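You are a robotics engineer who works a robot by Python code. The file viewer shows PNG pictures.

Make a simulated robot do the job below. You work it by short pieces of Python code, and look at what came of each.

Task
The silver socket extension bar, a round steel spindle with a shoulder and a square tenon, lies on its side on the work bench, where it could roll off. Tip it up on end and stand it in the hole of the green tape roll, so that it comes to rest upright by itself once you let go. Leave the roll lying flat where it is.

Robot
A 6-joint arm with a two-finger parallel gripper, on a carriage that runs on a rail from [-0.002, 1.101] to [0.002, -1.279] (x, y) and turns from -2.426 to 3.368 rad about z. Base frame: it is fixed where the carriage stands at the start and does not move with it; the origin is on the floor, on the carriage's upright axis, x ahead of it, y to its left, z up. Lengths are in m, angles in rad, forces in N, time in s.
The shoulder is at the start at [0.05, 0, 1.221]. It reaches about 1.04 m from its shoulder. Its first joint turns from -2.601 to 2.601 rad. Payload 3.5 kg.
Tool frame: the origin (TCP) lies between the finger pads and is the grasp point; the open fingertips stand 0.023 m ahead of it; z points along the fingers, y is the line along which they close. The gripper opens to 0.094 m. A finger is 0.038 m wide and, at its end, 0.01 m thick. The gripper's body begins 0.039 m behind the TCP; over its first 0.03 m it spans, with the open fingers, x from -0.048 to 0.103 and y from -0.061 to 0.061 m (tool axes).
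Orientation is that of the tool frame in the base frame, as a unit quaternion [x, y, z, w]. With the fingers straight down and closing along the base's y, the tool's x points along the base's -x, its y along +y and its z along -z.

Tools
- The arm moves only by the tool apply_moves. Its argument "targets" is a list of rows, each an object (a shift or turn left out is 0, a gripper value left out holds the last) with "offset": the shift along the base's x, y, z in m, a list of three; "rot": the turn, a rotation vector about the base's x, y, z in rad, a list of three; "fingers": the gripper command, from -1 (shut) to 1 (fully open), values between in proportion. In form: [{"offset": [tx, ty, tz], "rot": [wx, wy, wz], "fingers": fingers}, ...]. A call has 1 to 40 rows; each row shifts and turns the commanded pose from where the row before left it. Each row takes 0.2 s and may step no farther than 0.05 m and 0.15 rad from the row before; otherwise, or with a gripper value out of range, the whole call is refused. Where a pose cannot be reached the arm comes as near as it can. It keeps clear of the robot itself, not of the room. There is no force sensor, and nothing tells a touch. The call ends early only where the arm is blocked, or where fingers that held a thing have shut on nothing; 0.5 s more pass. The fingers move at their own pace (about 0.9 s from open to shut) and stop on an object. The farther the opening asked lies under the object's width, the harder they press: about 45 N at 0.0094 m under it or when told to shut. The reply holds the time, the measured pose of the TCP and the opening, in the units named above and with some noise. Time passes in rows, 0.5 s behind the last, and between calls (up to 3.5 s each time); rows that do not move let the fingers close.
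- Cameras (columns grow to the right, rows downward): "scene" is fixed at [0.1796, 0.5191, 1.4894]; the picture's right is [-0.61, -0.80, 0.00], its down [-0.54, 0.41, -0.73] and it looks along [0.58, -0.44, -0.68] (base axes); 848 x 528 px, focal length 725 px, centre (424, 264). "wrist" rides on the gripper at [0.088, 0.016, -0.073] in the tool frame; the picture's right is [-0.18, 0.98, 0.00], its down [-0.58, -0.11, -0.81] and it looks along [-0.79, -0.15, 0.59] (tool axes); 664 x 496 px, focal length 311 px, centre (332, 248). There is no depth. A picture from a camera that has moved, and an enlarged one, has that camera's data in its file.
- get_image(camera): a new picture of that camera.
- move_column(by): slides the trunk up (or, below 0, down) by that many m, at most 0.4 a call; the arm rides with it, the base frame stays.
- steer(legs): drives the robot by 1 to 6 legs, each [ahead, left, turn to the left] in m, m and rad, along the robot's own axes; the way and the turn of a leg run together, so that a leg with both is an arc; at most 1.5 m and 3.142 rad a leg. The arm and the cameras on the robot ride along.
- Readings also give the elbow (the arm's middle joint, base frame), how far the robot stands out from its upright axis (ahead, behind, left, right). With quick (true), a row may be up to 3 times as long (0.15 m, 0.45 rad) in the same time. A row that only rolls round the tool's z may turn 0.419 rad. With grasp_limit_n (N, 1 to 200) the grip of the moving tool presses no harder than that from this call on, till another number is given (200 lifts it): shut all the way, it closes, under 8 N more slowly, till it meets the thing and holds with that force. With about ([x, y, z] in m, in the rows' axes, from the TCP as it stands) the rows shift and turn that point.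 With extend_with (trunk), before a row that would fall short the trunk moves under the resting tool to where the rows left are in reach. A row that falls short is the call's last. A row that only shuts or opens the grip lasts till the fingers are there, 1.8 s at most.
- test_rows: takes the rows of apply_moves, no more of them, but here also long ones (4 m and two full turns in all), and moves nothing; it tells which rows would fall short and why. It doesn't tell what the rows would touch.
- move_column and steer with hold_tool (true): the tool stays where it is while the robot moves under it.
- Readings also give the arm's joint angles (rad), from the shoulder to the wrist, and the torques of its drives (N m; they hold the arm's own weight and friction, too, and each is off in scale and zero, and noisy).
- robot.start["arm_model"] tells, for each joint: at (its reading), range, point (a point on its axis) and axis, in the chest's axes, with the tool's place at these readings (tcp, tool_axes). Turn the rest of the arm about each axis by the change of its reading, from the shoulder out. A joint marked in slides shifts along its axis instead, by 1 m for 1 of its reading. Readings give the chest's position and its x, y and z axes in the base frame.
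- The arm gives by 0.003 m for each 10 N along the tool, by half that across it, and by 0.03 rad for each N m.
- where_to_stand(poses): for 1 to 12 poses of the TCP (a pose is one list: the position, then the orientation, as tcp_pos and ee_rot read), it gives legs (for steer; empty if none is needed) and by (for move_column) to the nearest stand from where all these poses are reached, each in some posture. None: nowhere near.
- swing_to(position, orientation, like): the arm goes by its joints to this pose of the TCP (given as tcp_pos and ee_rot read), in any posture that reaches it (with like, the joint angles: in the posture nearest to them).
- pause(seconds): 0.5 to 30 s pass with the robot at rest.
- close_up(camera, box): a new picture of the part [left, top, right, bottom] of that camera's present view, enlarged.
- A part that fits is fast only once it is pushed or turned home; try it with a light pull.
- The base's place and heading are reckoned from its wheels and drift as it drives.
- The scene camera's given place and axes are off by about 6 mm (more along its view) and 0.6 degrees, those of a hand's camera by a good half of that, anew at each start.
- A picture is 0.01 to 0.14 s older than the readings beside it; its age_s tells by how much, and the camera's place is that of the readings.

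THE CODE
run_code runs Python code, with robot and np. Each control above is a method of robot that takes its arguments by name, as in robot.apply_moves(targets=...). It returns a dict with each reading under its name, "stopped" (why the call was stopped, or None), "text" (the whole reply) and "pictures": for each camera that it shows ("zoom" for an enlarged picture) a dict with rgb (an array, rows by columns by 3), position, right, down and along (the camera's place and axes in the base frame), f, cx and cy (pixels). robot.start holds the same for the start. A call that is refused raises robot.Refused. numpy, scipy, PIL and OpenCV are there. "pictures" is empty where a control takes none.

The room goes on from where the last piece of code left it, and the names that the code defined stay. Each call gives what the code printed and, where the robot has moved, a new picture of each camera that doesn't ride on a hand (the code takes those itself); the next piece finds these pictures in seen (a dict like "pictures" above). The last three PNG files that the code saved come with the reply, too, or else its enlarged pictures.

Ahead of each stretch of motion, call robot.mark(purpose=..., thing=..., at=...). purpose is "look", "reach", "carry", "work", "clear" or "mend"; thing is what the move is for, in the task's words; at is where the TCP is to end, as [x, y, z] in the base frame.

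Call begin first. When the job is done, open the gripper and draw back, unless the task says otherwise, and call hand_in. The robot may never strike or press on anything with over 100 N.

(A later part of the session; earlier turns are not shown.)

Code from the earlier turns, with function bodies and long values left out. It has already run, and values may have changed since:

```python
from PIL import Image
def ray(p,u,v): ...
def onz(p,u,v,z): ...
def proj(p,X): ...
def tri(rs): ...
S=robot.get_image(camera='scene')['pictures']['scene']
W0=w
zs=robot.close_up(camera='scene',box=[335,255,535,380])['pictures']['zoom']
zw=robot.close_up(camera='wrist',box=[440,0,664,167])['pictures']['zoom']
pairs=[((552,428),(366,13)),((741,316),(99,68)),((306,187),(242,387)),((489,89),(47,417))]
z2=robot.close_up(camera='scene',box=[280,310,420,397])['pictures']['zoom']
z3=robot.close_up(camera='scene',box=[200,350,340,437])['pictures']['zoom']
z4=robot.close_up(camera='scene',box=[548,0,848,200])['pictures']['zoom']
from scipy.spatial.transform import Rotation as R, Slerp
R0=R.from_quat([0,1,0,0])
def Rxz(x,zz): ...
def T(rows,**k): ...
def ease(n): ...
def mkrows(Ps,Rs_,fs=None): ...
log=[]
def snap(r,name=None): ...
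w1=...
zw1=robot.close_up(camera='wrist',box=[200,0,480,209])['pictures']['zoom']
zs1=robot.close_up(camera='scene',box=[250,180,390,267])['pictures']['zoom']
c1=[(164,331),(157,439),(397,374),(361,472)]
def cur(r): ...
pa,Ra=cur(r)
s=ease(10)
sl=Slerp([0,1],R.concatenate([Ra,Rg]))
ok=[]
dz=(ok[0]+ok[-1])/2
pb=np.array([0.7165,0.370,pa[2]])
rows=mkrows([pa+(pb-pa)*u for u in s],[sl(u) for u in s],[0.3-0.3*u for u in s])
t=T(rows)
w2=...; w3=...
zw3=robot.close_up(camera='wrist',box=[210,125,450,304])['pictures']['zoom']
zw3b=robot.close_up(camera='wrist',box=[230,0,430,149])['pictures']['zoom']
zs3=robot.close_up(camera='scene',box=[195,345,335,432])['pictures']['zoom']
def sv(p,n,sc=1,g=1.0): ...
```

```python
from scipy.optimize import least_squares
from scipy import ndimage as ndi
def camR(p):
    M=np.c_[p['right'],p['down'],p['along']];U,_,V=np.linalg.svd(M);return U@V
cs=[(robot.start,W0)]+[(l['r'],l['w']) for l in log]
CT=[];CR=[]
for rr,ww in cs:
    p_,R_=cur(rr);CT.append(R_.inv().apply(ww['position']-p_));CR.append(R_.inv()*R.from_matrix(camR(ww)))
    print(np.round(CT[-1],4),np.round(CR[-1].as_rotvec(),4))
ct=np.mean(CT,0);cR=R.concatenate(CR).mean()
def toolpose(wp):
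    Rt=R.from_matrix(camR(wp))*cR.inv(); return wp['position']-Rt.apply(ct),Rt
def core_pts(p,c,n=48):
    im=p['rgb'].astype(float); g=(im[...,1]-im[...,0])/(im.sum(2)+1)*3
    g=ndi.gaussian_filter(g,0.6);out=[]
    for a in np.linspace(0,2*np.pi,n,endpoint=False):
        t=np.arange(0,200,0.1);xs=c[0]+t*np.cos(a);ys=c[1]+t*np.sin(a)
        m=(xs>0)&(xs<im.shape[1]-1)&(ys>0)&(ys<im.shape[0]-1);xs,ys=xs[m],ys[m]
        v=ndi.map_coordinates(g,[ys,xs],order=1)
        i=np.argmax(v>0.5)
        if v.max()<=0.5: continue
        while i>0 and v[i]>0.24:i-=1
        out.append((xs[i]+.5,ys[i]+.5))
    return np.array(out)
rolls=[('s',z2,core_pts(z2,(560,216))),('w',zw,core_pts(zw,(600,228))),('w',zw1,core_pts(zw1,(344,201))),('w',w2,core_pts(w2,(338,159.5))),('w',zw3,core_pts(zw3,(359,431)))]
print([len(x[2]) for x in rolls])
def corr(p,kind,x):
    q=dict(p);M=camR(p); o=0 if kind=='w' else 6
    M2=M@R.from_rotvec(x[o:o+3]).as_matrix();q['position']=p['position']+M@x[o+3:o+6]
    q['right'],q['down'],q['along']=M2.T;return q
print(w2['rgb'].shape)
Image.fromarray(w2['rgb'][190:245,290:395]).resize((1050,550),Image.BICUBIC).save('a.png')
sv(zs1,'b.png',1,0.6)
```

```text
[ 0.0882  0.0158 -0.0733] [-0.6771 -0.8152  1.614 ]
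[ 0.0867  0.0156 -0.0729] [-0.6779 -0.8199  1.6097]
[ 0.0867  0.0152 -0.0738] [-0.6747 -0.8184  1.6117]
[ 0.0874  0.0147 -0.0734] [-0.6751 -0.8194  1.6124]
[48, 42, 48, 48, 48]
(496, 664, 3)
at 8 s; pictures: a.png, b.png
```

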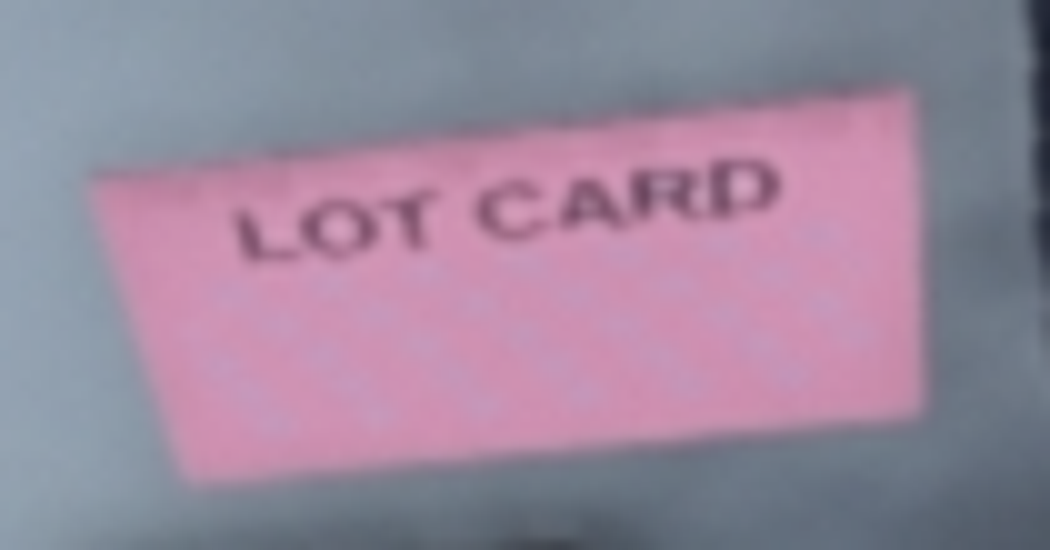

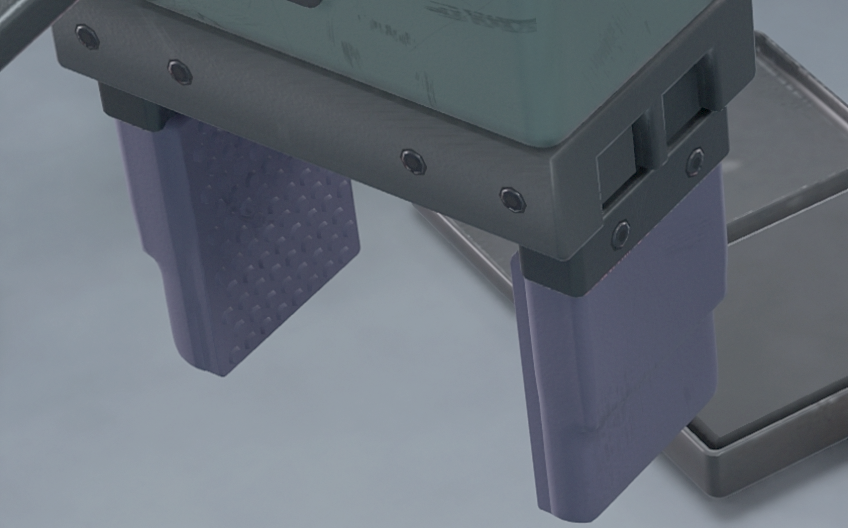

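```python
c2=[(298.7,207.6),(308.7,238.9),(381.5,198.7),(382.7,231.3)]
card=[('s',zs,-1,[a for a,b in pairs]),('w',zw,0,[b for a,b in pairs]),('w',zw1,1,c1),('w',w2,2,c2)]
rollv=[-1,0,1,2,3]
views=[W0,w1,w2,w3]
pads=[('w',zw3,3,.0492,1,-1,(125.5,118)),('w',zw3,3,.0492,-1,-1,(208,285)),('w',zw3,3,.0492,1,1,(506,57.5)),
('w',zw1,1,.0613,1,-1,(96,403)),('w',zw1,1,.0613,1,1,(499,339)),
('w',W0,0,.0942,1,-1,(200,176)),('w',W0,0,.0942,-1,-1,(240,236)),('w',W0,0,.0942,1,1,(461,136)),
('s',zs1,1,.0613,1,1,(224,378)),('s',zs1,1,.0613,-1,1,(361,250)),('s',zs1,1,.0613,1,-1,(538,510)),
('s',zs3,3,.0492,1,1,(157,122)),('s',z4,0,.0942,1,-1,(398,398))]
screws=[('w',W0,0,[(512,329),(415,336),(211,350),(138,355)]),('s',zs1,1,[(87,37),(180,72),(413,162),(512,200)]),('s',z4,0,[(306,331),(338,316),(410,279),(436,266)])]
def vpose(i,x):
    p_,R_=toolpose(views[i]);d=x[32+6*i:38+6*i];return p_+d[:3],R.from_rotvec(d[3:])*R_
def cam(kind,p,i,x):
    if kind=='w':
        p_,R_=vpose(i,x);q=dict(p);q['position']=p_+R_.apply(ct);q['right'],q['down'],q['along']=(R_*cR).as_matrix().T;p=q
    return corr(p,kind,x)
def res(x,verbose=False):
    o={}
    o['prior']=np.r_[x[0:3]/.005,x[3:6]/.003,x[6:9]/.01,x[9:11]/.006,x[11]/.012,(x[25]-.018)/.001,x[26]/.0007,(x[27]-.0228)/.0005]
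    o['pose']=np.concatenate([np.r_[x[32+6*i:35+6*i]/.0005,x[35+6*i:38+6*i]/.002] for i in range(len(views))])
    e=[]
    for k,p,i,pts in card:
        q=cam(k,p,i,x);sg=max(1,p['f']/1500) if p['f']>400 else .4
        for j,uv in enumerate(pts): e+=list((proj(q,[x[13+2*j],x[14+2*j],x[12]+.0005])-uv)/sg)
    o['card']=np.array(e);e=[]
    for (k,p,pts),i in zip(rolls,rollv):
        q=cam(k,p,i,x)
        for uv in pts[::2]: e.append((np.linalg.norm(onz(q,*uv,x[23])[:2]-x[21:23])-x[24])/.0008)
    o['roll']=np.array(e);e=[]
    for k,p,i,wd,sx,sy,uv in pads:
        q=cam(k,p,i,x);p_,R_=vpose(i,x);X=p_+R_.apply([sx*x[25],sy*(wd/2+x[26]),x[27]])
        e+=list((proj(q,X)-uv)/p['f']*np.linalg.norm(X-q['position'])/.0005)
    o['pad']=np.array(e);e=[]
    for k,p,i,pts in screws:
        q=cam(k,p,i,x);p_,R_=vpose(i,x)
        for yy,uv in zip((x[30],x[31],-x[31],-x[30]),pts):
            X=p_+R_.apply([x[28],yy,x[29]]);e+=list((proj(q,X)-uv)/p['f']*np.linalg.norm(X-q['position'])/.0004)
    o['screw']=np.array(e)
    if verbose:
        for k,v in o.items():print(k,np.sqrt(np.mean(v**2)).round(2),np.abs(v).max().round(2))
    return np.concatenate(list(o.values()))
x0=np.r_[np.zeros(12),.786,.625,.117,.625,.041,.752,.117,.752,.041,.698,.212,.805,.02,.018,0,.023,.026,-.04,.046,.023,np.zeros(24)]
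sol=least_squares(res,x0,x_scale=.001);X=sol.x;res(X,True)
sd=np.sqrt(np.diag(np.linalg.inv(sol.jac.T@sol.jac)))
np.set_printoptions(precision=4,suppress=True,linewidth=150)
print(X[:12]);print('table',X[12],sd[12]);print(X[13:21]);print('roll',X[21:25],sd[21:25]);print(X[25:32])
q=cam('w',zw3,3,X);qb=cam('w',zw3b,3,X);qs=cam('s',z3,-1,X)
zt=X[12]
print('shaft at tenon',onz(qb,283,99,zt+.005),'neck',onz(q,394,216,zt+.008),'end',onz(q,409,291,zt+.009))
print('scene',onz(qs,108,472,zt+.005),onz(qs,168,438,zt+.005),onz(qs,632,144,zt+.008),onz(qs,753,70,zt+.009))
print('dia',np.linalg.norm(onz(qb,244,107,zt+.005)-onz(qb,322,91,zt+.005)),np.linalg.norm(onz(q,376,296,zt+.009)-onz(q,442,288,zt+.009)))
print(vpose(3,X)[0],vpose(3,X)[1].as_matrix())
```

```text
prior 0.74 1.42
pose 0.53 1.18
card 0.43 1.12
roll 0.22 0.61
pad 0.67 2.1
screw 0.65 1.96
[ 0.006   0.0016  0.003   0.0013 -0.0023  0.0019  0.0008 -0.0115 -0.004   0.0043 -0.0085 -0.0035]
table 0.7810899737361973 0.0009114286022918188
[0.6262 0.1209 0.626  0.0448 0.753  0.1211 0.7531 0.0449]
roll [0.6994 0.2125 0.7989 0.0205] [0.0004 0.0005 0.0009 0.0001]
[ 0.0184  0.0006  0.0228  0.0256 -0.0479  0.0393  0.0217]
shaft at tenon [0.7136 0.4066 0.7861] neck [0.7198 0.301  0.7891] end [0.7212 0.2722 0.7901]
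scene [0.7126 0.4196 0.7861] [0.7129 0.407  0.7861] [0.7193 0.3007 0.7891] [0.7204 0.2714 0.7901]
dia 0.010567159645330268 0.018520111873045836
[0.7151 0.3699 0.8742] [[-0.0393  0.9992  0.0007]
 [ 0.9992  0.0393  0.0037]
 [ 0.0036  0.0008 -1.    ]]
at 8 s; pictures: none, as the robot has not moved
```

```python
q2=cam('s',z2,-1,X)
a=onz(q2,556,332,X[23]);Ro=np.linalg.norm(a[:2]-X[21:23]);print('Ro',Ro)
for h in (.017,.018,.019,.020): print(h,np.linalg.norm(onz(q2,558,391,X[23]-h)[:2]-X[21:23]),np.linalg.norm(onz(q,360,330.5,X[23]-h)[:2]-X[21:23]))
print(np.linalg.norm(onz(q,360,380,X[23])[:2]-X[21:23]))
robot.mark(purpose='reach',thing='silver socket extension bar',at=[0.7155,0.370,0.805])
r=robot.move_column(by=-0.059);print(r['text'])
w4,s4=snap(r)
zw4=robot.close_up(camera='wrist',box=[190,60,470,269])['pictures']['zoom']
zw4b=robot.close_up(camera='wrist',box=[290,220,430,325])['pictures']['zoom']
sv(zw4,'a.png',2);sv(zw4b,'b.png')
```

```text
Ro 0.030823045770005768
0.017 0.032484209129301035 0.03351075010487275
0.018 0.03169535043450332 0.032205969542920446
0.019 0.03090674660764923 0.030901233368080153
0.02 0.03011841766870514 0.029596547450645737
0.03115352568820332
clock: 9.2
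tcp_pos: [0.715, 0.3698, 0.8146]
ee_rot: [0.693, 0.721, 0.002, -0.001]
width: 0.0492
joint angles: [-0.506, 0.0, 0.18, 0.18, 0.005, -1.569, 2.039]
joint torques: [0.03, -0.03, 0.42, 0.41, 0.1, 0.03, 0.0]
elbow: [0.6283, 0.3199, 0.9866]
trunk travel left (down, up): [-0.512, 0.458]
robot x, y, heading: [-0.0002, 0.0035, 0.002]
stands out: [0.766, 0.287, 1.311, 1.489]
chest position: [-0.0009, -0.0003, 0.9857]
chest axes: [[1.0, 0.0, 0.0001], [0.0, 1.0, 0.0], [-0.0001, 0.0, 1.0]]
at 9 s; pictures: scene, w4.png, a.png, b.png
```

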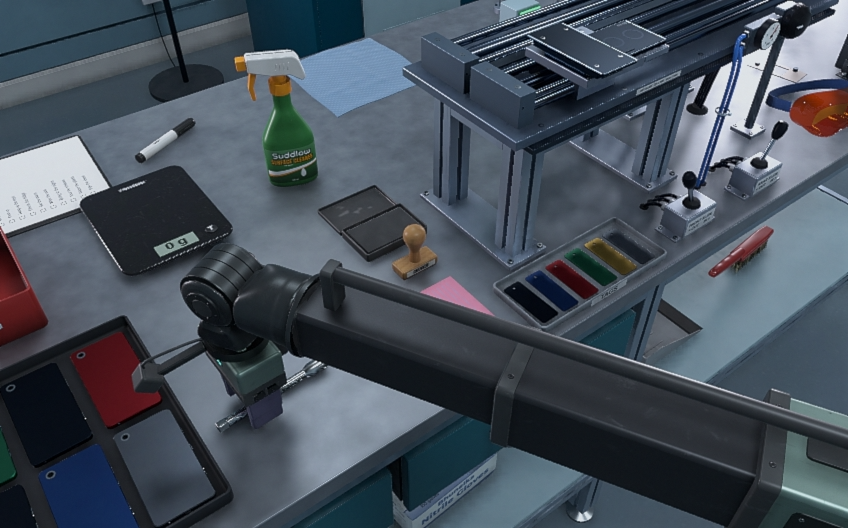

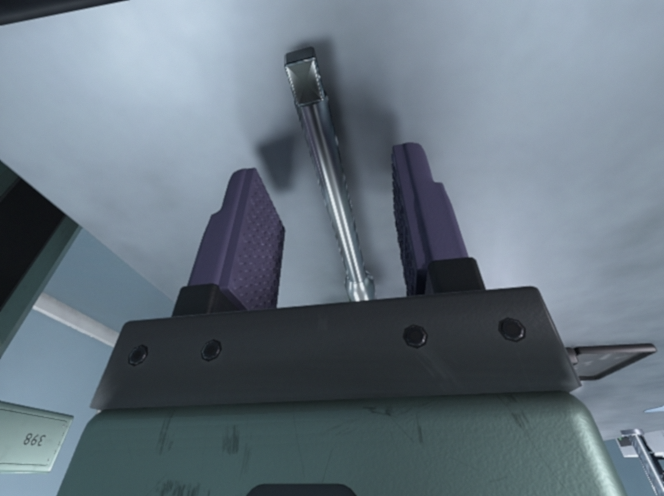

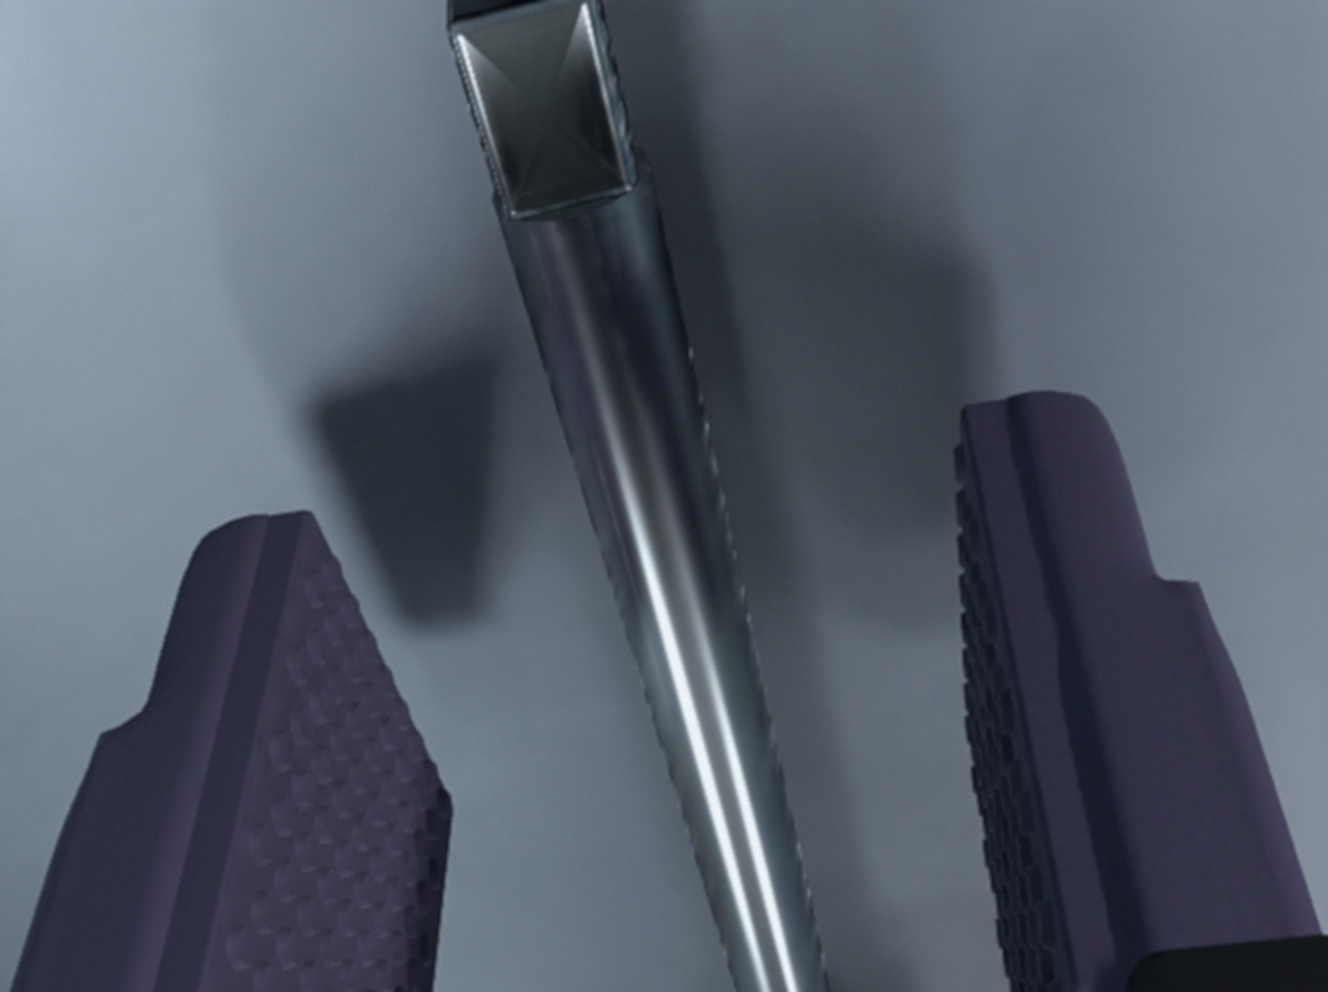

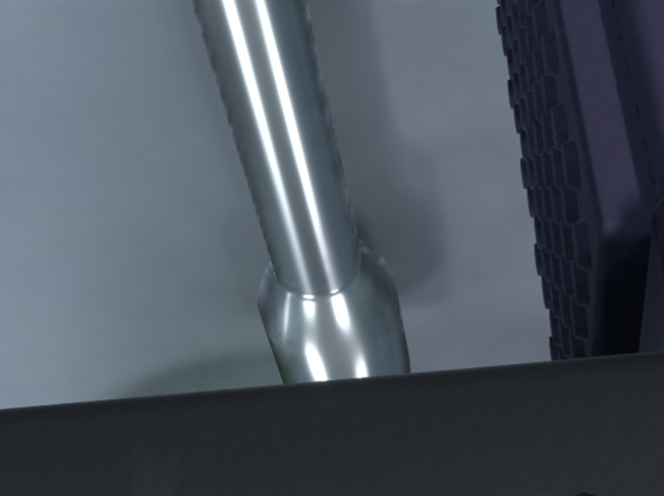

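```python
q4=corr(zw4,'w',X)
for a,b in [((255,108),(256,108)),((314,93),(316,93))]:
    print(tri([ray(qb,*a),ray(q4,*b)]))
print(tri([ray(qb,283,99),ray(q4,286,93)]))
print(tri([ray(qb,255,108),ray(q4,256,108),ray(qs,168,437)]))
print(toolpose(w4)[0])
for zz in (.784,.785,.786,.787):
    print(zz,np.linalg.norm(onz(qb,244,107,zz)-onz(qb,322,91,zz)),np.linalg.norm(onz(q4,246.5,102,zz)-onz(q4,326,84,zz)),onz(q4,286,93,zz))
```

```text
(array([0.7101, 0.4067, 0.7882]), [np.float64(0.0002115052581210753), np.float64(0.00021150525812093157)])
(array([0.7182, 0.4067, 0.7866]), [np.float64(0.0003884838250454976), np.float64(0.00038848382504553256)])
(array([0.7136, 0.4055, 0.7828]), [np.float64(0.00037101631734375024), np.float64(0.0003710163173437002)])
(array([0.7104, 0.4074, 0.7897]), [np.float64(0.0002747550469695018), np.float64(0.0002482426446412178), np.float64(8.574435623081317e-05)])
[0.7156 0.3699 0.8139]
0.784 0.01070622666582641 0.011458569613814263 [0.7142 0.406  0.784 ]
0.785 0.01063968658539978 0.011344680484541186 [0.7143 0.4065 0.785 ]
0.786 0.010573146504973038 0.011230791355268003 [0.7145 0.407  0.786 ]
0.787 0.010506606424546405 0.011116902225994927 [0.7146 0.4075 0.787 ]
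at 9 s; pictures: none, as the robot has not moved
```

```python
robot.mark(purpose='reach',thing='silver socket extension bar',at=[0.7155,0.370,0.804])
r=robot.move_column(by=-0.0105);print(r['text'])
zw5=robot.close_up(camera='wrist',box=[190,60,470,269])['pictures']['zoom']
r=robot.apply_moves(targets=[{'fingers':-1}]);print(r['text'])
w6,s6=snap(r)
zw6=robot.close_up(camera='wrist',box=[230,60,430,209])['pictures']['zoom']
zs6=robot.close_up(camera='scene',box=[200,350,340,437])['pictures']['zoom']
sv(zw6,'a.png',1,.7);sv(zs6,'b.png',1,.7)
```

```text
clock: 9.8
tcp_pos: [0.7154, 0.3689, 0.8029]
ee_rot: [0.693, 0.721, 0.002, -0.001]
width: 0.0492
joint angles: [-0.506, 0.0, 0.18, 0.18, 0.003, -1.569, 2.039]
joint torques: [0.17, -0.07, -0.19, -0.1, 0.03, -0.01, 0.0]
elbow: [0.6268, 0.3203, 0.9756]
trunk travel left (down, up): [-0.501, 0.469]
robot x, y, heading: [-0.0002, 0.0035, 0.002]
stands out: [0.766, 0.287, 1.311, 1.489]
chest position: [0.0003, -0.0002, 0.976]
chest axes: [[1.0, 0.0, -0.0001], [0.0, 1.0, -0.0001], [0.0001, 0.0001, 1.0]]
clock: 10.8
tcp_pos: [0.7148, 0.3703, 0.8042]
ee_rot: [0.693, 0.721, 0.002, -0.001]
width: 0.0102
joint angles: [-0.506, 0.0, 0.18, 0.18, 0.003, -1.569, 2.039]
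joint torques: [0.03, -0.06, 0.13, 0.16, 0.04, 0.05, 0.0]
elbow: [0.6268, 0.3203, 0.9756]
joints allow a turn about the tool's z of: [0.873, -5.061]
trunk travel left (down, up): [-0.501, 0.469]
robot x, y, heading: [-0.0002, 0.0035, 0.002]
stands out: [0.766, 0.287, 1.311, 1.489]
chest position: [0.0002, -0.0003, 0.9765]
chest axes: [[1.0, 0.0, 0.0], [0.0, 1.0, 0.0], [0.0, 0.0, 1.0]]
at 11 s; pictures: scene, w5.png, a.png, b.png
```

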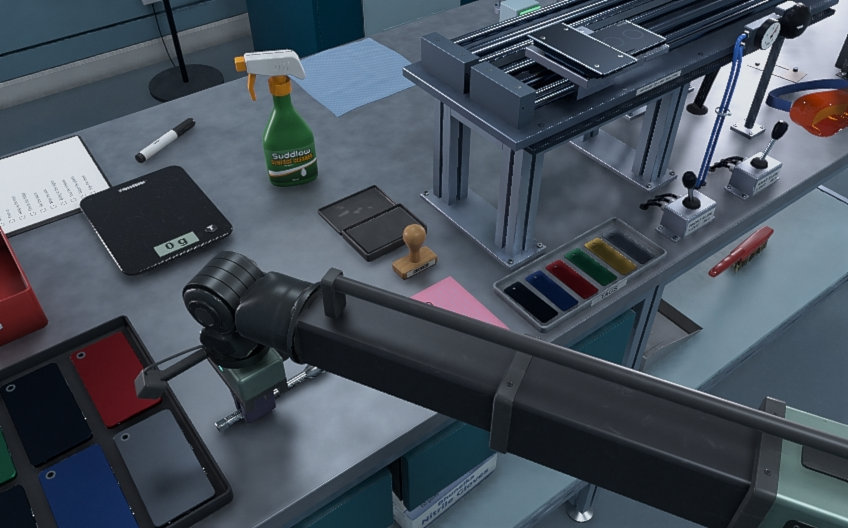

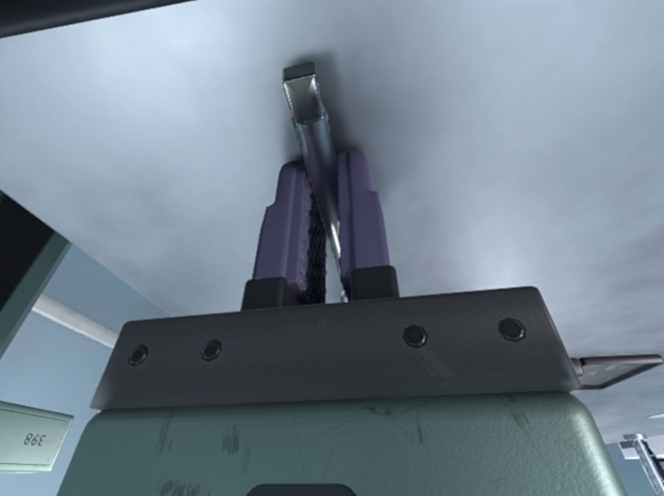

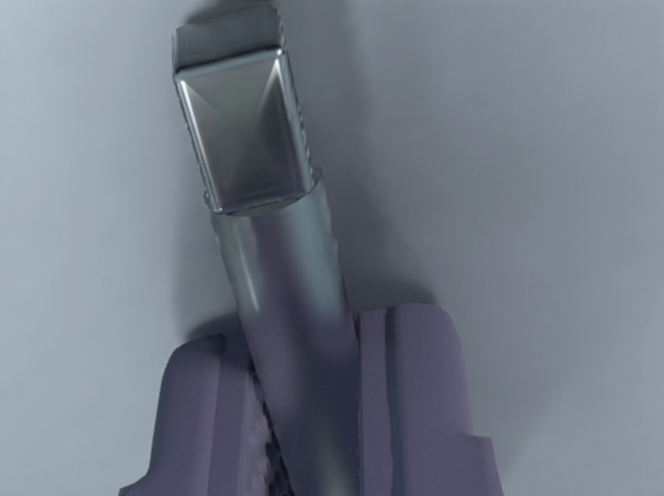

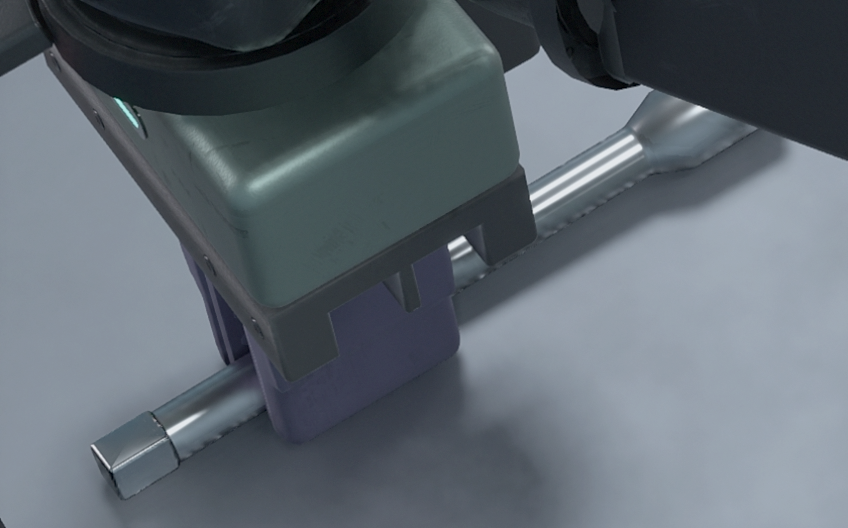

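```python
rollc=np.array([X[21],X[22]]);ztab=0.7797
tilt=np.radians(2.0)
up_t=np.array([np.cos(tilt),0,np.sin(tilt)]);bot_t=np.array([-0.0985,0,0.0145])
psi=np.radians(52)
Rf=Rxz([0,0,1],[np.cos(psi),np.sin(psi),0])*R.from_rotvec([0,tilt,0]);print(Rf.apply(up_t))
pf=np.r_[rollc,ztab]-Rf.apply(bot_t);print(pf)
robot.mark(purpose='carry',thing='silver socket extension bar',at=[float(v) for v in pf])
r=robot.move_column(by=0.055);print(r['text'])
w7,s7=snap(r)
zw7=robot.close_up(camera='wrist',box=[230,60,430,209])['pictures']['zoom'];sv(zw7,'a.png',1,.7)
def FK(q,zc,L=0.172):
    yaw,ext,a,b,c=q
    Ry=R.from_rotvec([0,0,-yaw]);wc=np.array([.05,0,zc])+Ry.apply([ext,0,0])
    Rt=Ry*R.from_rotvec([a,0,0])*R.from_rotvec([0,-(b+np.pi/2),0])*R.from_rotvec([0,0,-c])*R0
    return wc+Rt.apply([0,0,L]),Rt
def IK(p,Rt,q0):
    f=lambda q:np.r_[(FK(q,0)[0]-p)[:2],(FK(q,0)[1]*Rt.inv()).as_rotvec()]
    return least_squares(f,q0).x
pa,Ra=cur(r);qa=IK(pa,Ra,[-.5,.76,0,-1.57,2.04]);qf=IK(pf,Rf,[-.13,.53,1.57,-.75,1.57]);print(qa,qf)
zc=pa[2]+.172
for u in ease(20)[::2]:
    p_,R_=FK(qa+(qf-qa)*u,zc);print(p_,p_+R_.apply(bot_t),p_+R_.apply(ct))
for L in np.arange(0.166,0.1785,0.001):
    po=[FK(qa+(qf-qa)*u,zc,L) for u in ease(20)]
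    print(round(L,4),T(mkrows([a for a,b in po],[b for a,b in po]))[:110])
```

```text
[-0. -0.  1.]
[0.6884 0.1984 0.8776]
clock: 12.0
tcp_pos: [0.7149, 0.3697, 0.8597]
ee_rot: [0.693, 0.721, 0.002, -0.001]
width: 0.0102
joint angles: [-0.506, 0.0, 0.18, 0.18, 0.005, -1.569, 2.039]
joint torques: [-0.02, -0.04, 0.2, 0.16, 0.0, -0.01, 0.0]
elbow: [0.6277, 0.3205, 1.0311]
trunk travel left (down, up): [-0.556, 0.414]
robot x, y, heading: [-0.0002, 0.0035, 0.002]
stands out: [0.766, 0.287, 1.311, 1.489]
chest position: [-0.0003, 0.001, 1.0318]
chest axes: [[1.0, 0.0, -0.0001], [0.0, 1.0, 0.0], [0.0001, 0.0, 1.0]]
[-0.5068  0.7602  0.0031 -1.5676  2.038 ] [-0.1176  0.5363  1.6199 -0.7906  1.5362]
[0.7149 0.3697 0.8597] [0.7188 0.2713 0.8448] [0.7267 0.4572 0.9334]
[0.713  0.3681 0.86  ] [0.7171 0.2706 0.8401] [0.7247 0.4518 0.938 ]
[0.708  0.3639 0.8628] [0.7123 0.27   0.8299] [0.7196 0.4362 0.9515]
[0.7019 0.3574 0.8726] [0.7057 0.2718 0.8219] [0.7129 0.4106 0.974 ]
[0.6968 0.3468 0.8926] [0.6996 0.2754 0.8233] [0.7055 0.3743 1.0039]
[0.694  0.329  0.9223] [0.6962 0.2765 0.8377] [0.6976 0.3279 1.0372]
[0.6932 0.3022 0.957 ] [0.6961 0.2704 0.8627] [0.6884 0.2747 1.0685]
[0.6927 0.2686 0.9901] [0.6978 0.2557 0.8915] [0.6776 0.2207 1.0936]
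[0.6913 0.2346 1.0161] [0.6992 0.2362 0.9168] [0.6663 0.1737 1.1104]
[0.6894 0.2085 1.0322] [0.6995 0.2194 0.9337] [0.6571 0.1409 1.1195]
[0.6884 0.1984 1.0377] [0.6994 0.2125 0.9398] [0.6534 0.1288 1.1223]
0.166 would fall short: row 17 (row 17: the arm can't take that pose from this posture; short by 0.008 m and 0.035 r
0.167 would fall short: row 20 (row 20: the arm can't take that pose from this posture; short by 0.003 m and 0.017 r
0.168 every row is in reach
0.169 every row is in reach
0.17 every row is in reach
0.171 every row is in reach
0.172 every row is in reach
0.173 would fall short: row 16 (row 16: the arm can't take that pose from this posture; short by 0.012 m and 0.035 r
0.174 would fall short: row 14 (row 14: the arm can't take that pose from this posture; short by 0.015 m and 0.052 r
0.175 would fall short: row 14 (row 14: the arm can't take that pose from this posture; short by 0.027 m and 0.122 r
0.176 would fall short: row 13, 16 (row 13: the arm can't take that pose from this posture; short by 0.026 m and 0.1
0.177 would fall short: row 12, 14 (row 12: the arm can't take that pose from this posture; short by 0.025 m and 0.1
0.178 would fall short: row 12, 14 (row 12: the arm can't take that pose from this posture; short by 0.026 m and 0.1
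at 12 s; pictures: scene, w6.png, a.png
```

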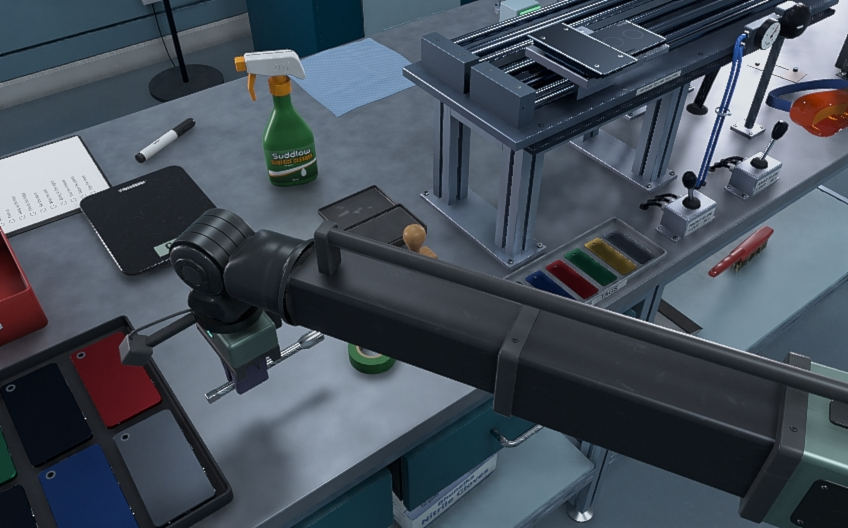

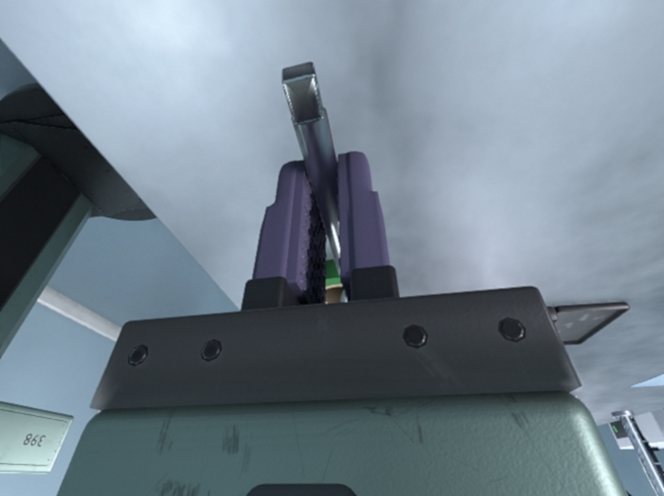

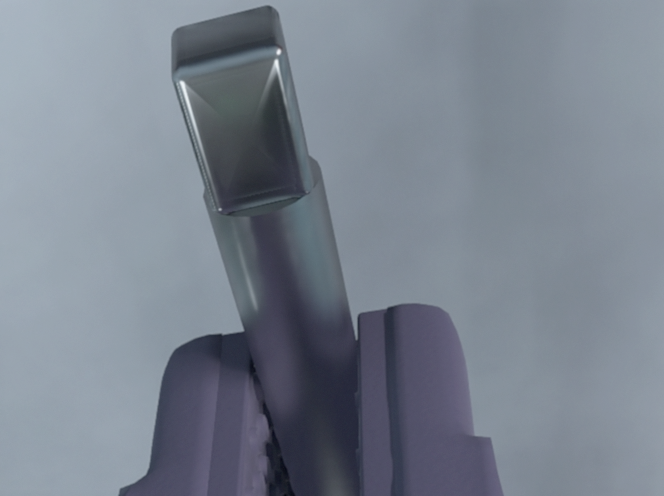

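```python
def swingrows(d0,d1):
    us=ease(22);po=[FK(qa+(qf-qa)*u,zc) for u in us]
    Ps=[a.copy() for a,b in po];zz=np.array([p[2] for p in Ps]);fr=(zz-zz[0])/(zz[-1]-zz[0])
    for i in range(1,len(Ps)): Ps[i][2]+=d0*(1-fr[i])+d1*fr[i]
    return mkrows(Ps,[b for a,b in po])
ok=[d for d in np.arange(-.006,.0045,.0005) if T(swingrows(d,-.002)).startswith('every')];print(np.array(ok))
rows=swingrows((ok[0]+ok[-1])/2,-.002)
print(max(np.linalg.norm(x['offset']) for x in rows),max(np.linalg.norm(x['rot']) for x in rows))
robot.mark(purpose='carry',thing='silver socket extension bar',at=[float(v) for v in pf])
r=robot.apply_moves(targets=rows);print(r['text'])
w8,s8=snap(r)
```

```text
[-0.002  -0.0015 -0.001  -0.0005  0.      0.0005  0.001   0.0015  0.002   0.0025]
0.021419088588713803 0.12145807596821133
clock: 15.0
tcp_pos: [0.6933, 0.2933, 0.9641]
ee_rot: [0.651, 0.523, 0.467, -0.292]
width: 0.0
joint angles: [-0.239, 0.0, 0.105, 0.105, 1.096, -1.047, 1.703]
joint torques: [0.06, -0.04, -0.09, 0.02, 0.99, 0.2, -0.04]
elbow: [0.5452, 0.1214, 1.0341]
joints allow a turn about the tool's z of: [1.222, -4.712]
trunk travel left (down, up): [-0.557, 0.413]
robot x, y, heading: [-0.0002, 0.0035, 0.002]
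stands out: [0.728, 0.287, 1.311, 1.489]
chest position: [0.0002, 0.0007, 1.0328]
chest axes: [[1.0, 0.0, -0.0001], [0.0, 1.0, -0.0001], [0.0001, 0.0001, 1.0]]
stopped in row 14: the held thing left the tool; the commanded pose is now the measured one
at 15 s; pictures: scene, w7.png
```

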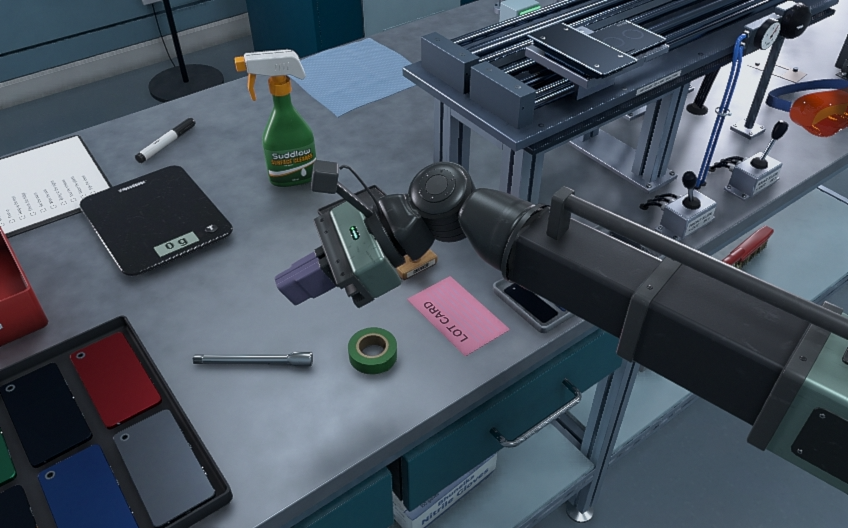

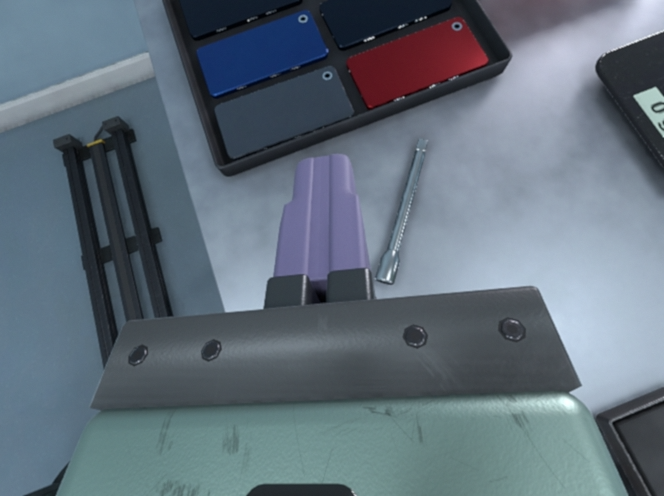

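```python
def onplane(p,u,v,p0,n):
    o,d=ray(p,u,v);return o+d*((p0-o)@n)/(d@n)
p6,R6=toolpose(w6);print(p6)
qs6=corr(zs6,'s',X)
for uv in [(108,472),(166,437),(634,149)]:
    Pw=onplane(qs6,*uv,p6,R6.apply([0,1,0]));print(Pw,R6.inv().apply(Pw-p6))
for sx in(1,-1):print('tip',proj(qs6,p6+R6.apply([sx*.018,-.0145,.0228])))
s9=robot.get_image(camera='scene');print(s9.get('clock'),s9['text'][:200])
zs9=robot.close_up(camera='scene',box=[180,315,320,402])['pictures']['zoom']
zs9r=robot.close_up(camera='scene',box=[280,310,420,397])['pictures']['zoom']
zw9=robot.close_up(camera='wrist',box=[260,120,500,299])['pictures']['zoom']
sv(zs9,'a.png');sv(zw9,'b.png',2);sv(zs9r,'c.png')
```

```text
[0.7157 0.3694 0.803 ]
[0.7138 0.4194 0.7846] [ 0.05   -0.      0.0186]
[0.7143 0.4071 0.7848] [ 0.0376 -0.      0.0183]
[0.7184 0.3008 0.7885] [-0.0687  0.      0.0142]
tip [297.0463 445.8668]
tip [459.0531 349.3791]
None taken
at 16 s; pictures: a.png, b.png, c.png
```

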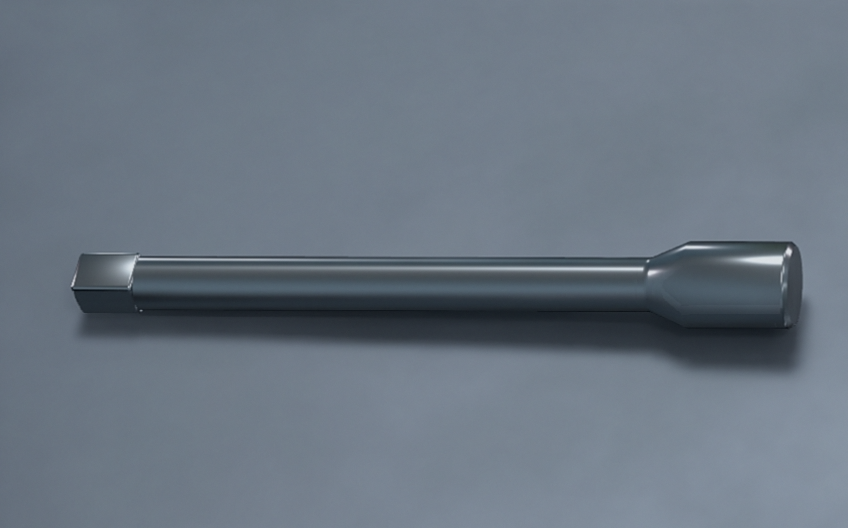

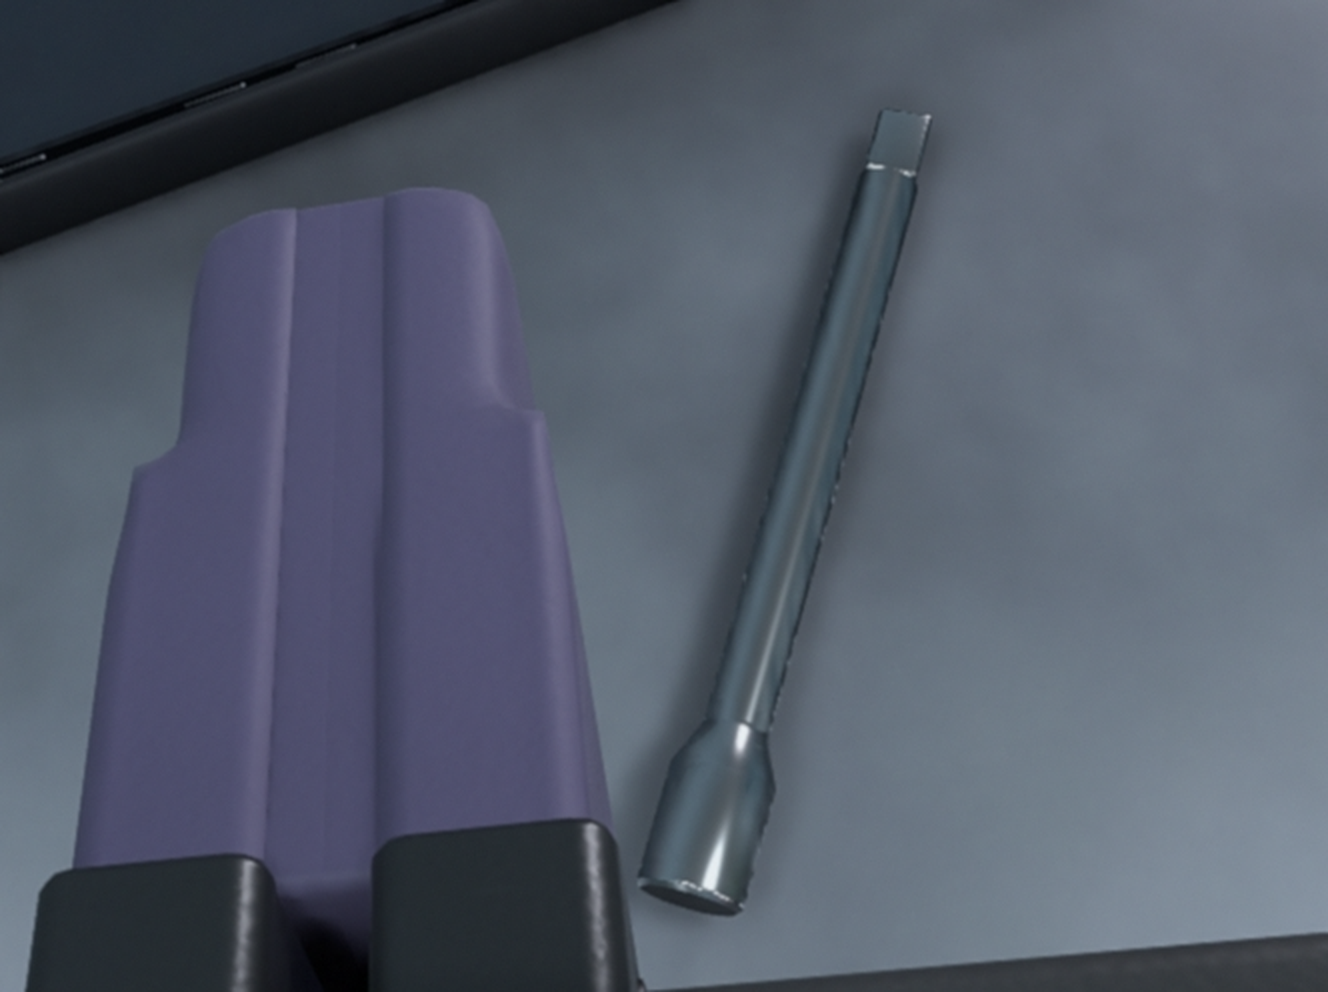

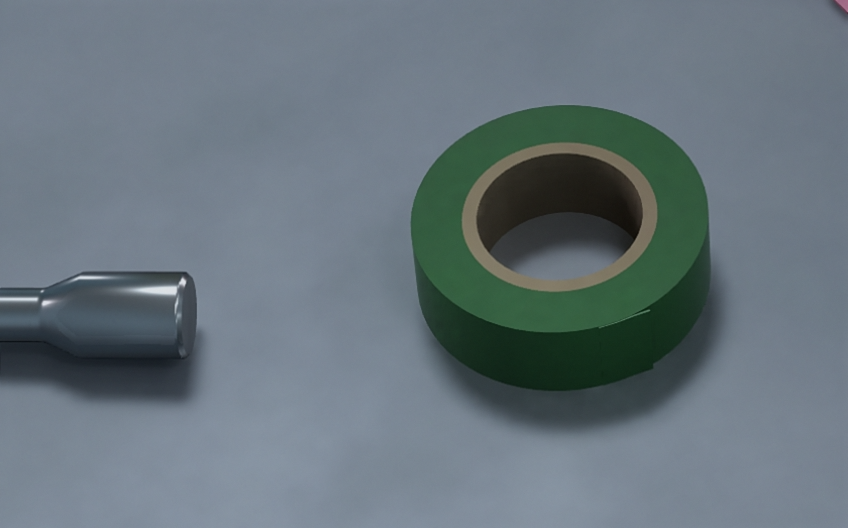

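```python
qs9=corr(zs9,'s',X);qw9=corr(zw9,'w',X)
for a,b in [((135,283),(445,88)),((647,284),(369,365)),((794,285),(346,448))]:
    print(tri([ray(qs9,*a),ray(qw9,*b)]))
e1=onz(qs9,135,283,ztab+.0052);e0=onz(qs9,794,285,ztab+.0098);print(e0,e1)
f1=onz(qw9,445,88,ztab+.0052);f0=onz(qw9,346,448,ztab+.0098);print(f0,f1)
e0=(e0+f0)/2;e1=(e1+f1)/2
d=e1-e0;d[2]=0;d/=np.linalg.norm(d);print(np.degrees(np.arctan2(d[1],d[0])))
pg=e0+d*0.090;pg[2]=0.8033;Rg2=Rxz(d,[0,0,-1]);print(pg)
Sc=corr(S,'s',X)
print('scale',onz(Sc,130,275,ztab+.015),onz(Sc,232,230,ztab+.015),'tray',onz(Sc,232,497,ztab+.015),onz(Sc,125,317,ztab+.015))
pa,Ra=cur(r);qa=IK(pa,Ra,[-.239,.61,1.096,-1.047,1.703]);qf=IK(pg,Rg2,[-.5,.8,0,-1.57,2.5]);print(qa,qf)
def jrows(qa,qf,n,d0,d1,f=None):
    us=ease(n);po=[FK(qa+(qf-qa)*u,zc) for u in us]
    Ps=[a.copy() for a,b in po]
    for i in range(1,len(Ps)): Ps[i][2]+=d0*(1-us[i])+d1*us[i]
    return mkrows(Ps,[b for a,b in po],None if f is None else [f]*len(Ps))
ok=[dd for dd in np.arange(-.005,.005,.0005) if T(jrows(qa,qf,18,dd,dd)).startswith('every')];print(np.array(ok))
rows=jrows(qa,qf,18,0,0);print(max(np.linalg.norm(x['offset']) for x in rows),max(np.linalg.norm(x['rot']) for x in rows))
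```

```text
(array([0.8159, 0.3934, 0.7864]), [np.float64(0.0006994037708543936), np.float64(0.0006994037708542835)])
(array([0.7495, 0.3088, 0.7885]), [np.float64(0.00015200735151501684), np.float64(0.00015200735151500838)])
(array([0.7309, 0.2853, 0.7891]), [np.float64(0.0007882714787957264), np.float64(0.0007882714787956909)])
[0.7301 0.2848 0.7895] [0.8165 0.3929 0.7849]
[0.7313 0.2859 0.7895] [0.8172 0.3946 0.7849]
51.51859323588152
[0.7867 0.3558 0.8033]
scale [1.0139 0.4109 0.7947] [1.0171 0.2536 0.7947] tray [0.6172 0.4459 0.7947] [0.9396 0.4449 0.7947]
[-0.2389  0.6086  1.0991 -1.0481  1.7021] [-0.45    0.8181 -0.     -1.5708  2.6924]
[-0.0015 -0.001  -0.0005 -0.      0.0005  0.001   0.003   0.0035]
0.01423598588095813 0.10945531373940409
at 16 s; pictures: scene
```

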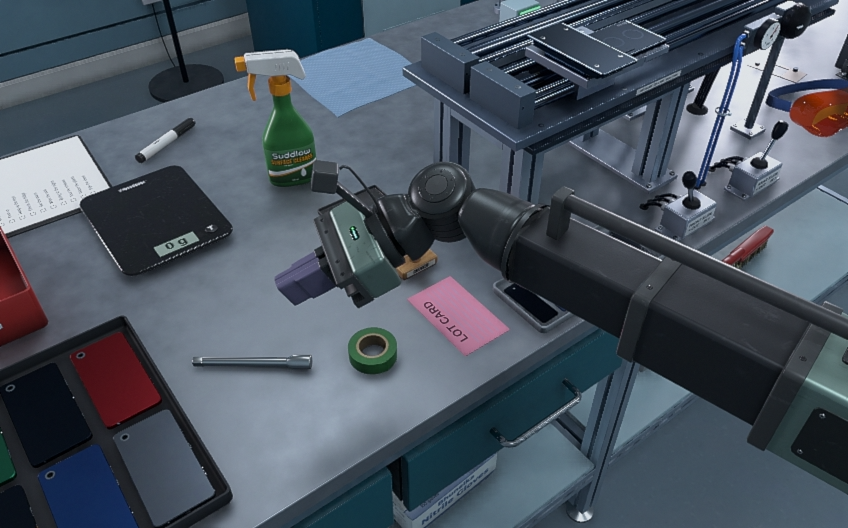

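```python
ok=[dd for dd in np.arange(-.005,.005,.0005) if T(jrows(qa,qf,18,0,dd)).startswith('every')];print(np.array(ok))
rows=jrows(qa,qf,18,0,float(np.median(ok)),f=-0.1)
print(T(rows))
robot.mark(purpose='mend',thing='silver socket extension bar',at=[float(v) for v in pg])
r=robot.apply_moves(targets=rows);print(r['text'])
w10,s10=snap(r)
zw10=robot.close_up(camera='wrist',box=[160,0,510,261])['pictures']['zoom'];sv(zw10,'a.png',2)
```

```text
[-0.0025 -0.002  -0.0015 -0.001  -0.0005 -0.      0.0005  0.001 ]
every row is in reach
clock: 19.6
tcp_pos: [0.7835, 0.3543, 0.8601]
ee_rot: [0.895, 0.446, 0.009, -0.018]
width: 0.0427
joint angles: [-0.442, 0.0, 0.206, 0.206, 0.037, -1.555, 2.658]
joint torques: [-0.49, -0.04, 0.34, -0.28, 0.0, 0.09, 0.02]
elbow: [0.6933, 0.3048, 1.0329]
out of reach, approached as far as the arm can: row 17 (row 17: the arm can't take that pose from this posture; short by 0.004 m and 0.035 rad)
joints allow a turn about the tool's z of: [0.349, -5.585]
trunk travel left (down, up): [-0.557, 0.413]
robot x, y, heading: [-0.0002, 0.0035, 0.002]
stands out: [0.877, 0.287, 1.311, 1.489]
chest position: [0.0, 0.0005, 1.0328]
chest axes: [[1.0, 0.0, 0.0001], [0.0, 1.0, 0.0001], [-0.0001, -0.0001, 1.0]]
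at 20 s; pictures: scene, w8.png, a.png
```

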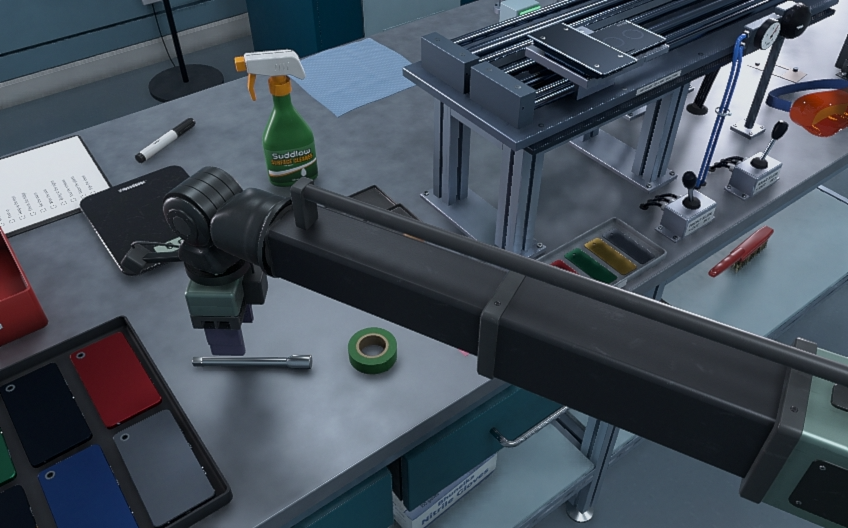

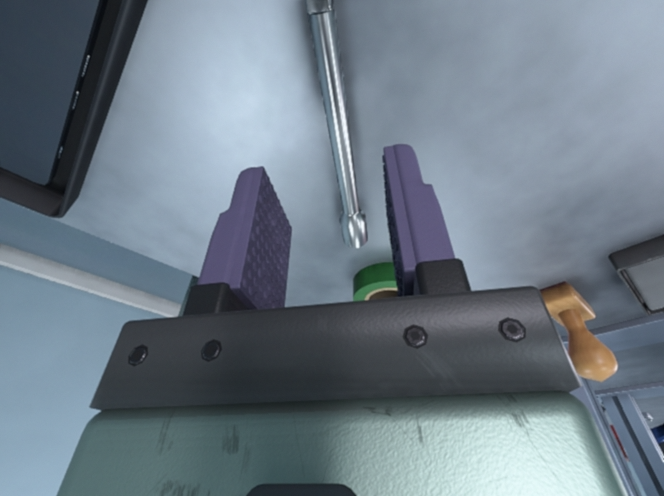

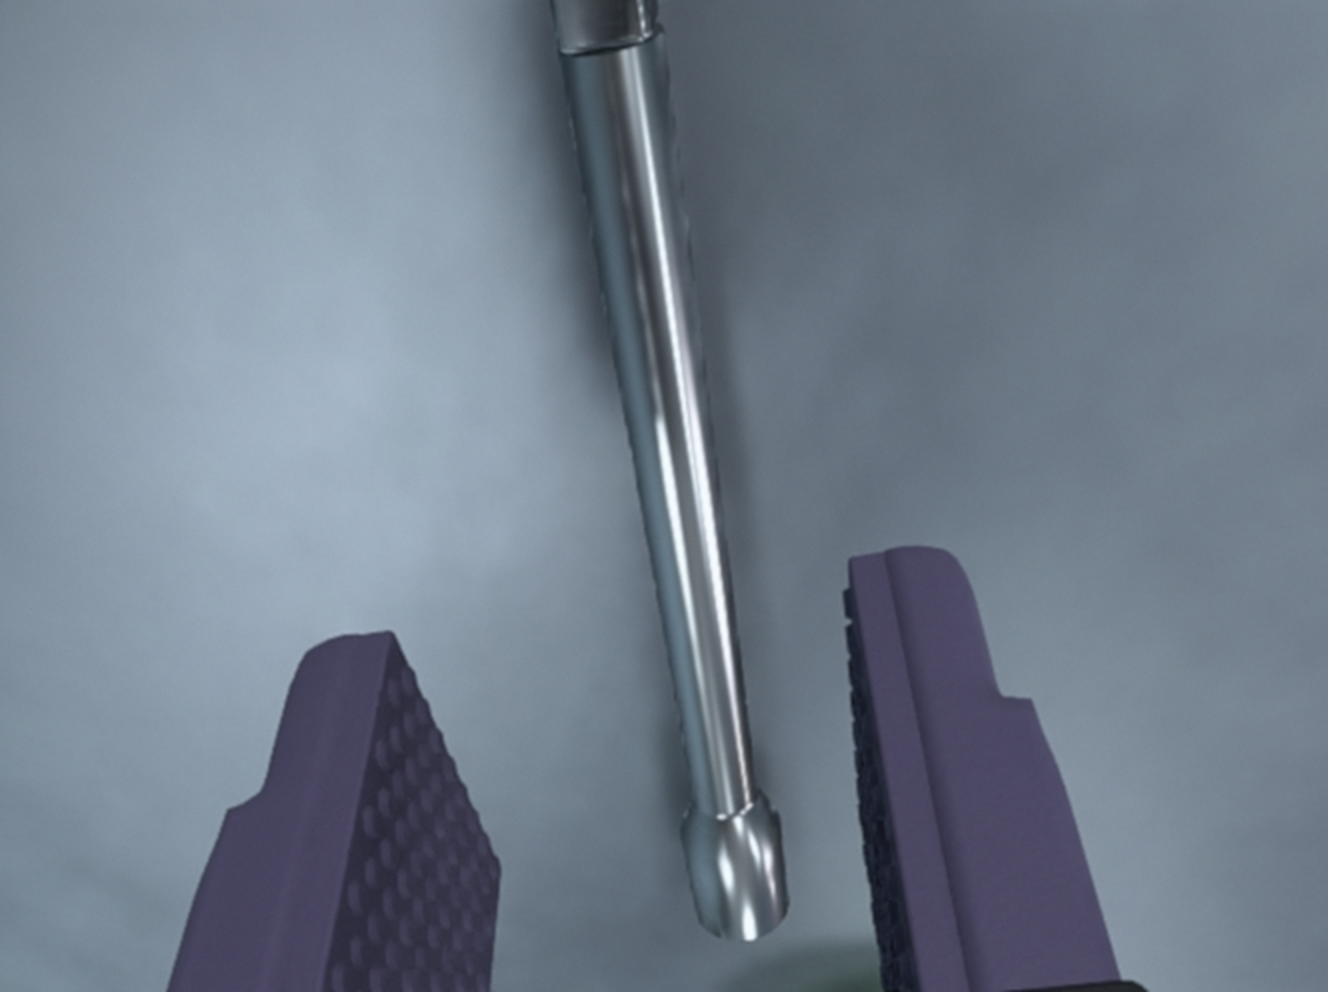

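```python
q10=corr(zw10,'w',X)
g1=onz(q10,305.5,20.5,ztab+.0052);g0=onz(q10,371,453,ztab+.0098);print(g0,g1,e0,e1)
b0=(g0+e0)/2;b1=(g1+e1)/2
d=b1-b0;d[2]=0;d/=np.linalg.norm(d);print(np.degrees(np.arctan2(d[1],d[0])))
pg=b0+d*0.089;pg[2]=0.803;Rg2=Rxz(d,[0,0,-1]);print(pg)
pa,Ra=cur(r);pa=(pa+toolpose(w10)[0])/2
def small(pa,Ra,pb,Rb,dz,n=2):
    off=np.array(pb)-pa;off[2]=.172*(Rb.apply([0,0,1])[2]-Ra.apply([0,0,1])[2])+dz
    return [{'offset':[float(v) for v in off/n],'rot':[float(v) for v in (Rb*Ra.inv()).as_rotvec()/n]} for _ in range(n)]
ok=[dd for dd in np.arange(-.005,.0065,.0005) if T(small(pa,Ra,pg,Rg2,dd,1)).startswith('every')];print(np.array(ok))
print(small(pa,Ra,pg,Rg2,0,1))
```

```text
[0.7331 0.2863 0.7895] [0.8166 0.3913 0.7849] [0.7307 0.2854 0.7895] [0.8168 0.3937 0.7849]
51.50481789375916
[0.7873 0.3555 0.803 ]
[-0.003  -0.0025 -0.002  -0.0015 -0.001  -0.0005 -0.      0.0005  0.001   0.0015]
[{'offset': [0.0029609203468938805, 0.001196786264944627, -0.0001392718119530314], 'rot': [-0.04024203621284568, 0.000570802446071726, -0.025679736906174082]}]
at 20 s; pictures: scene
```

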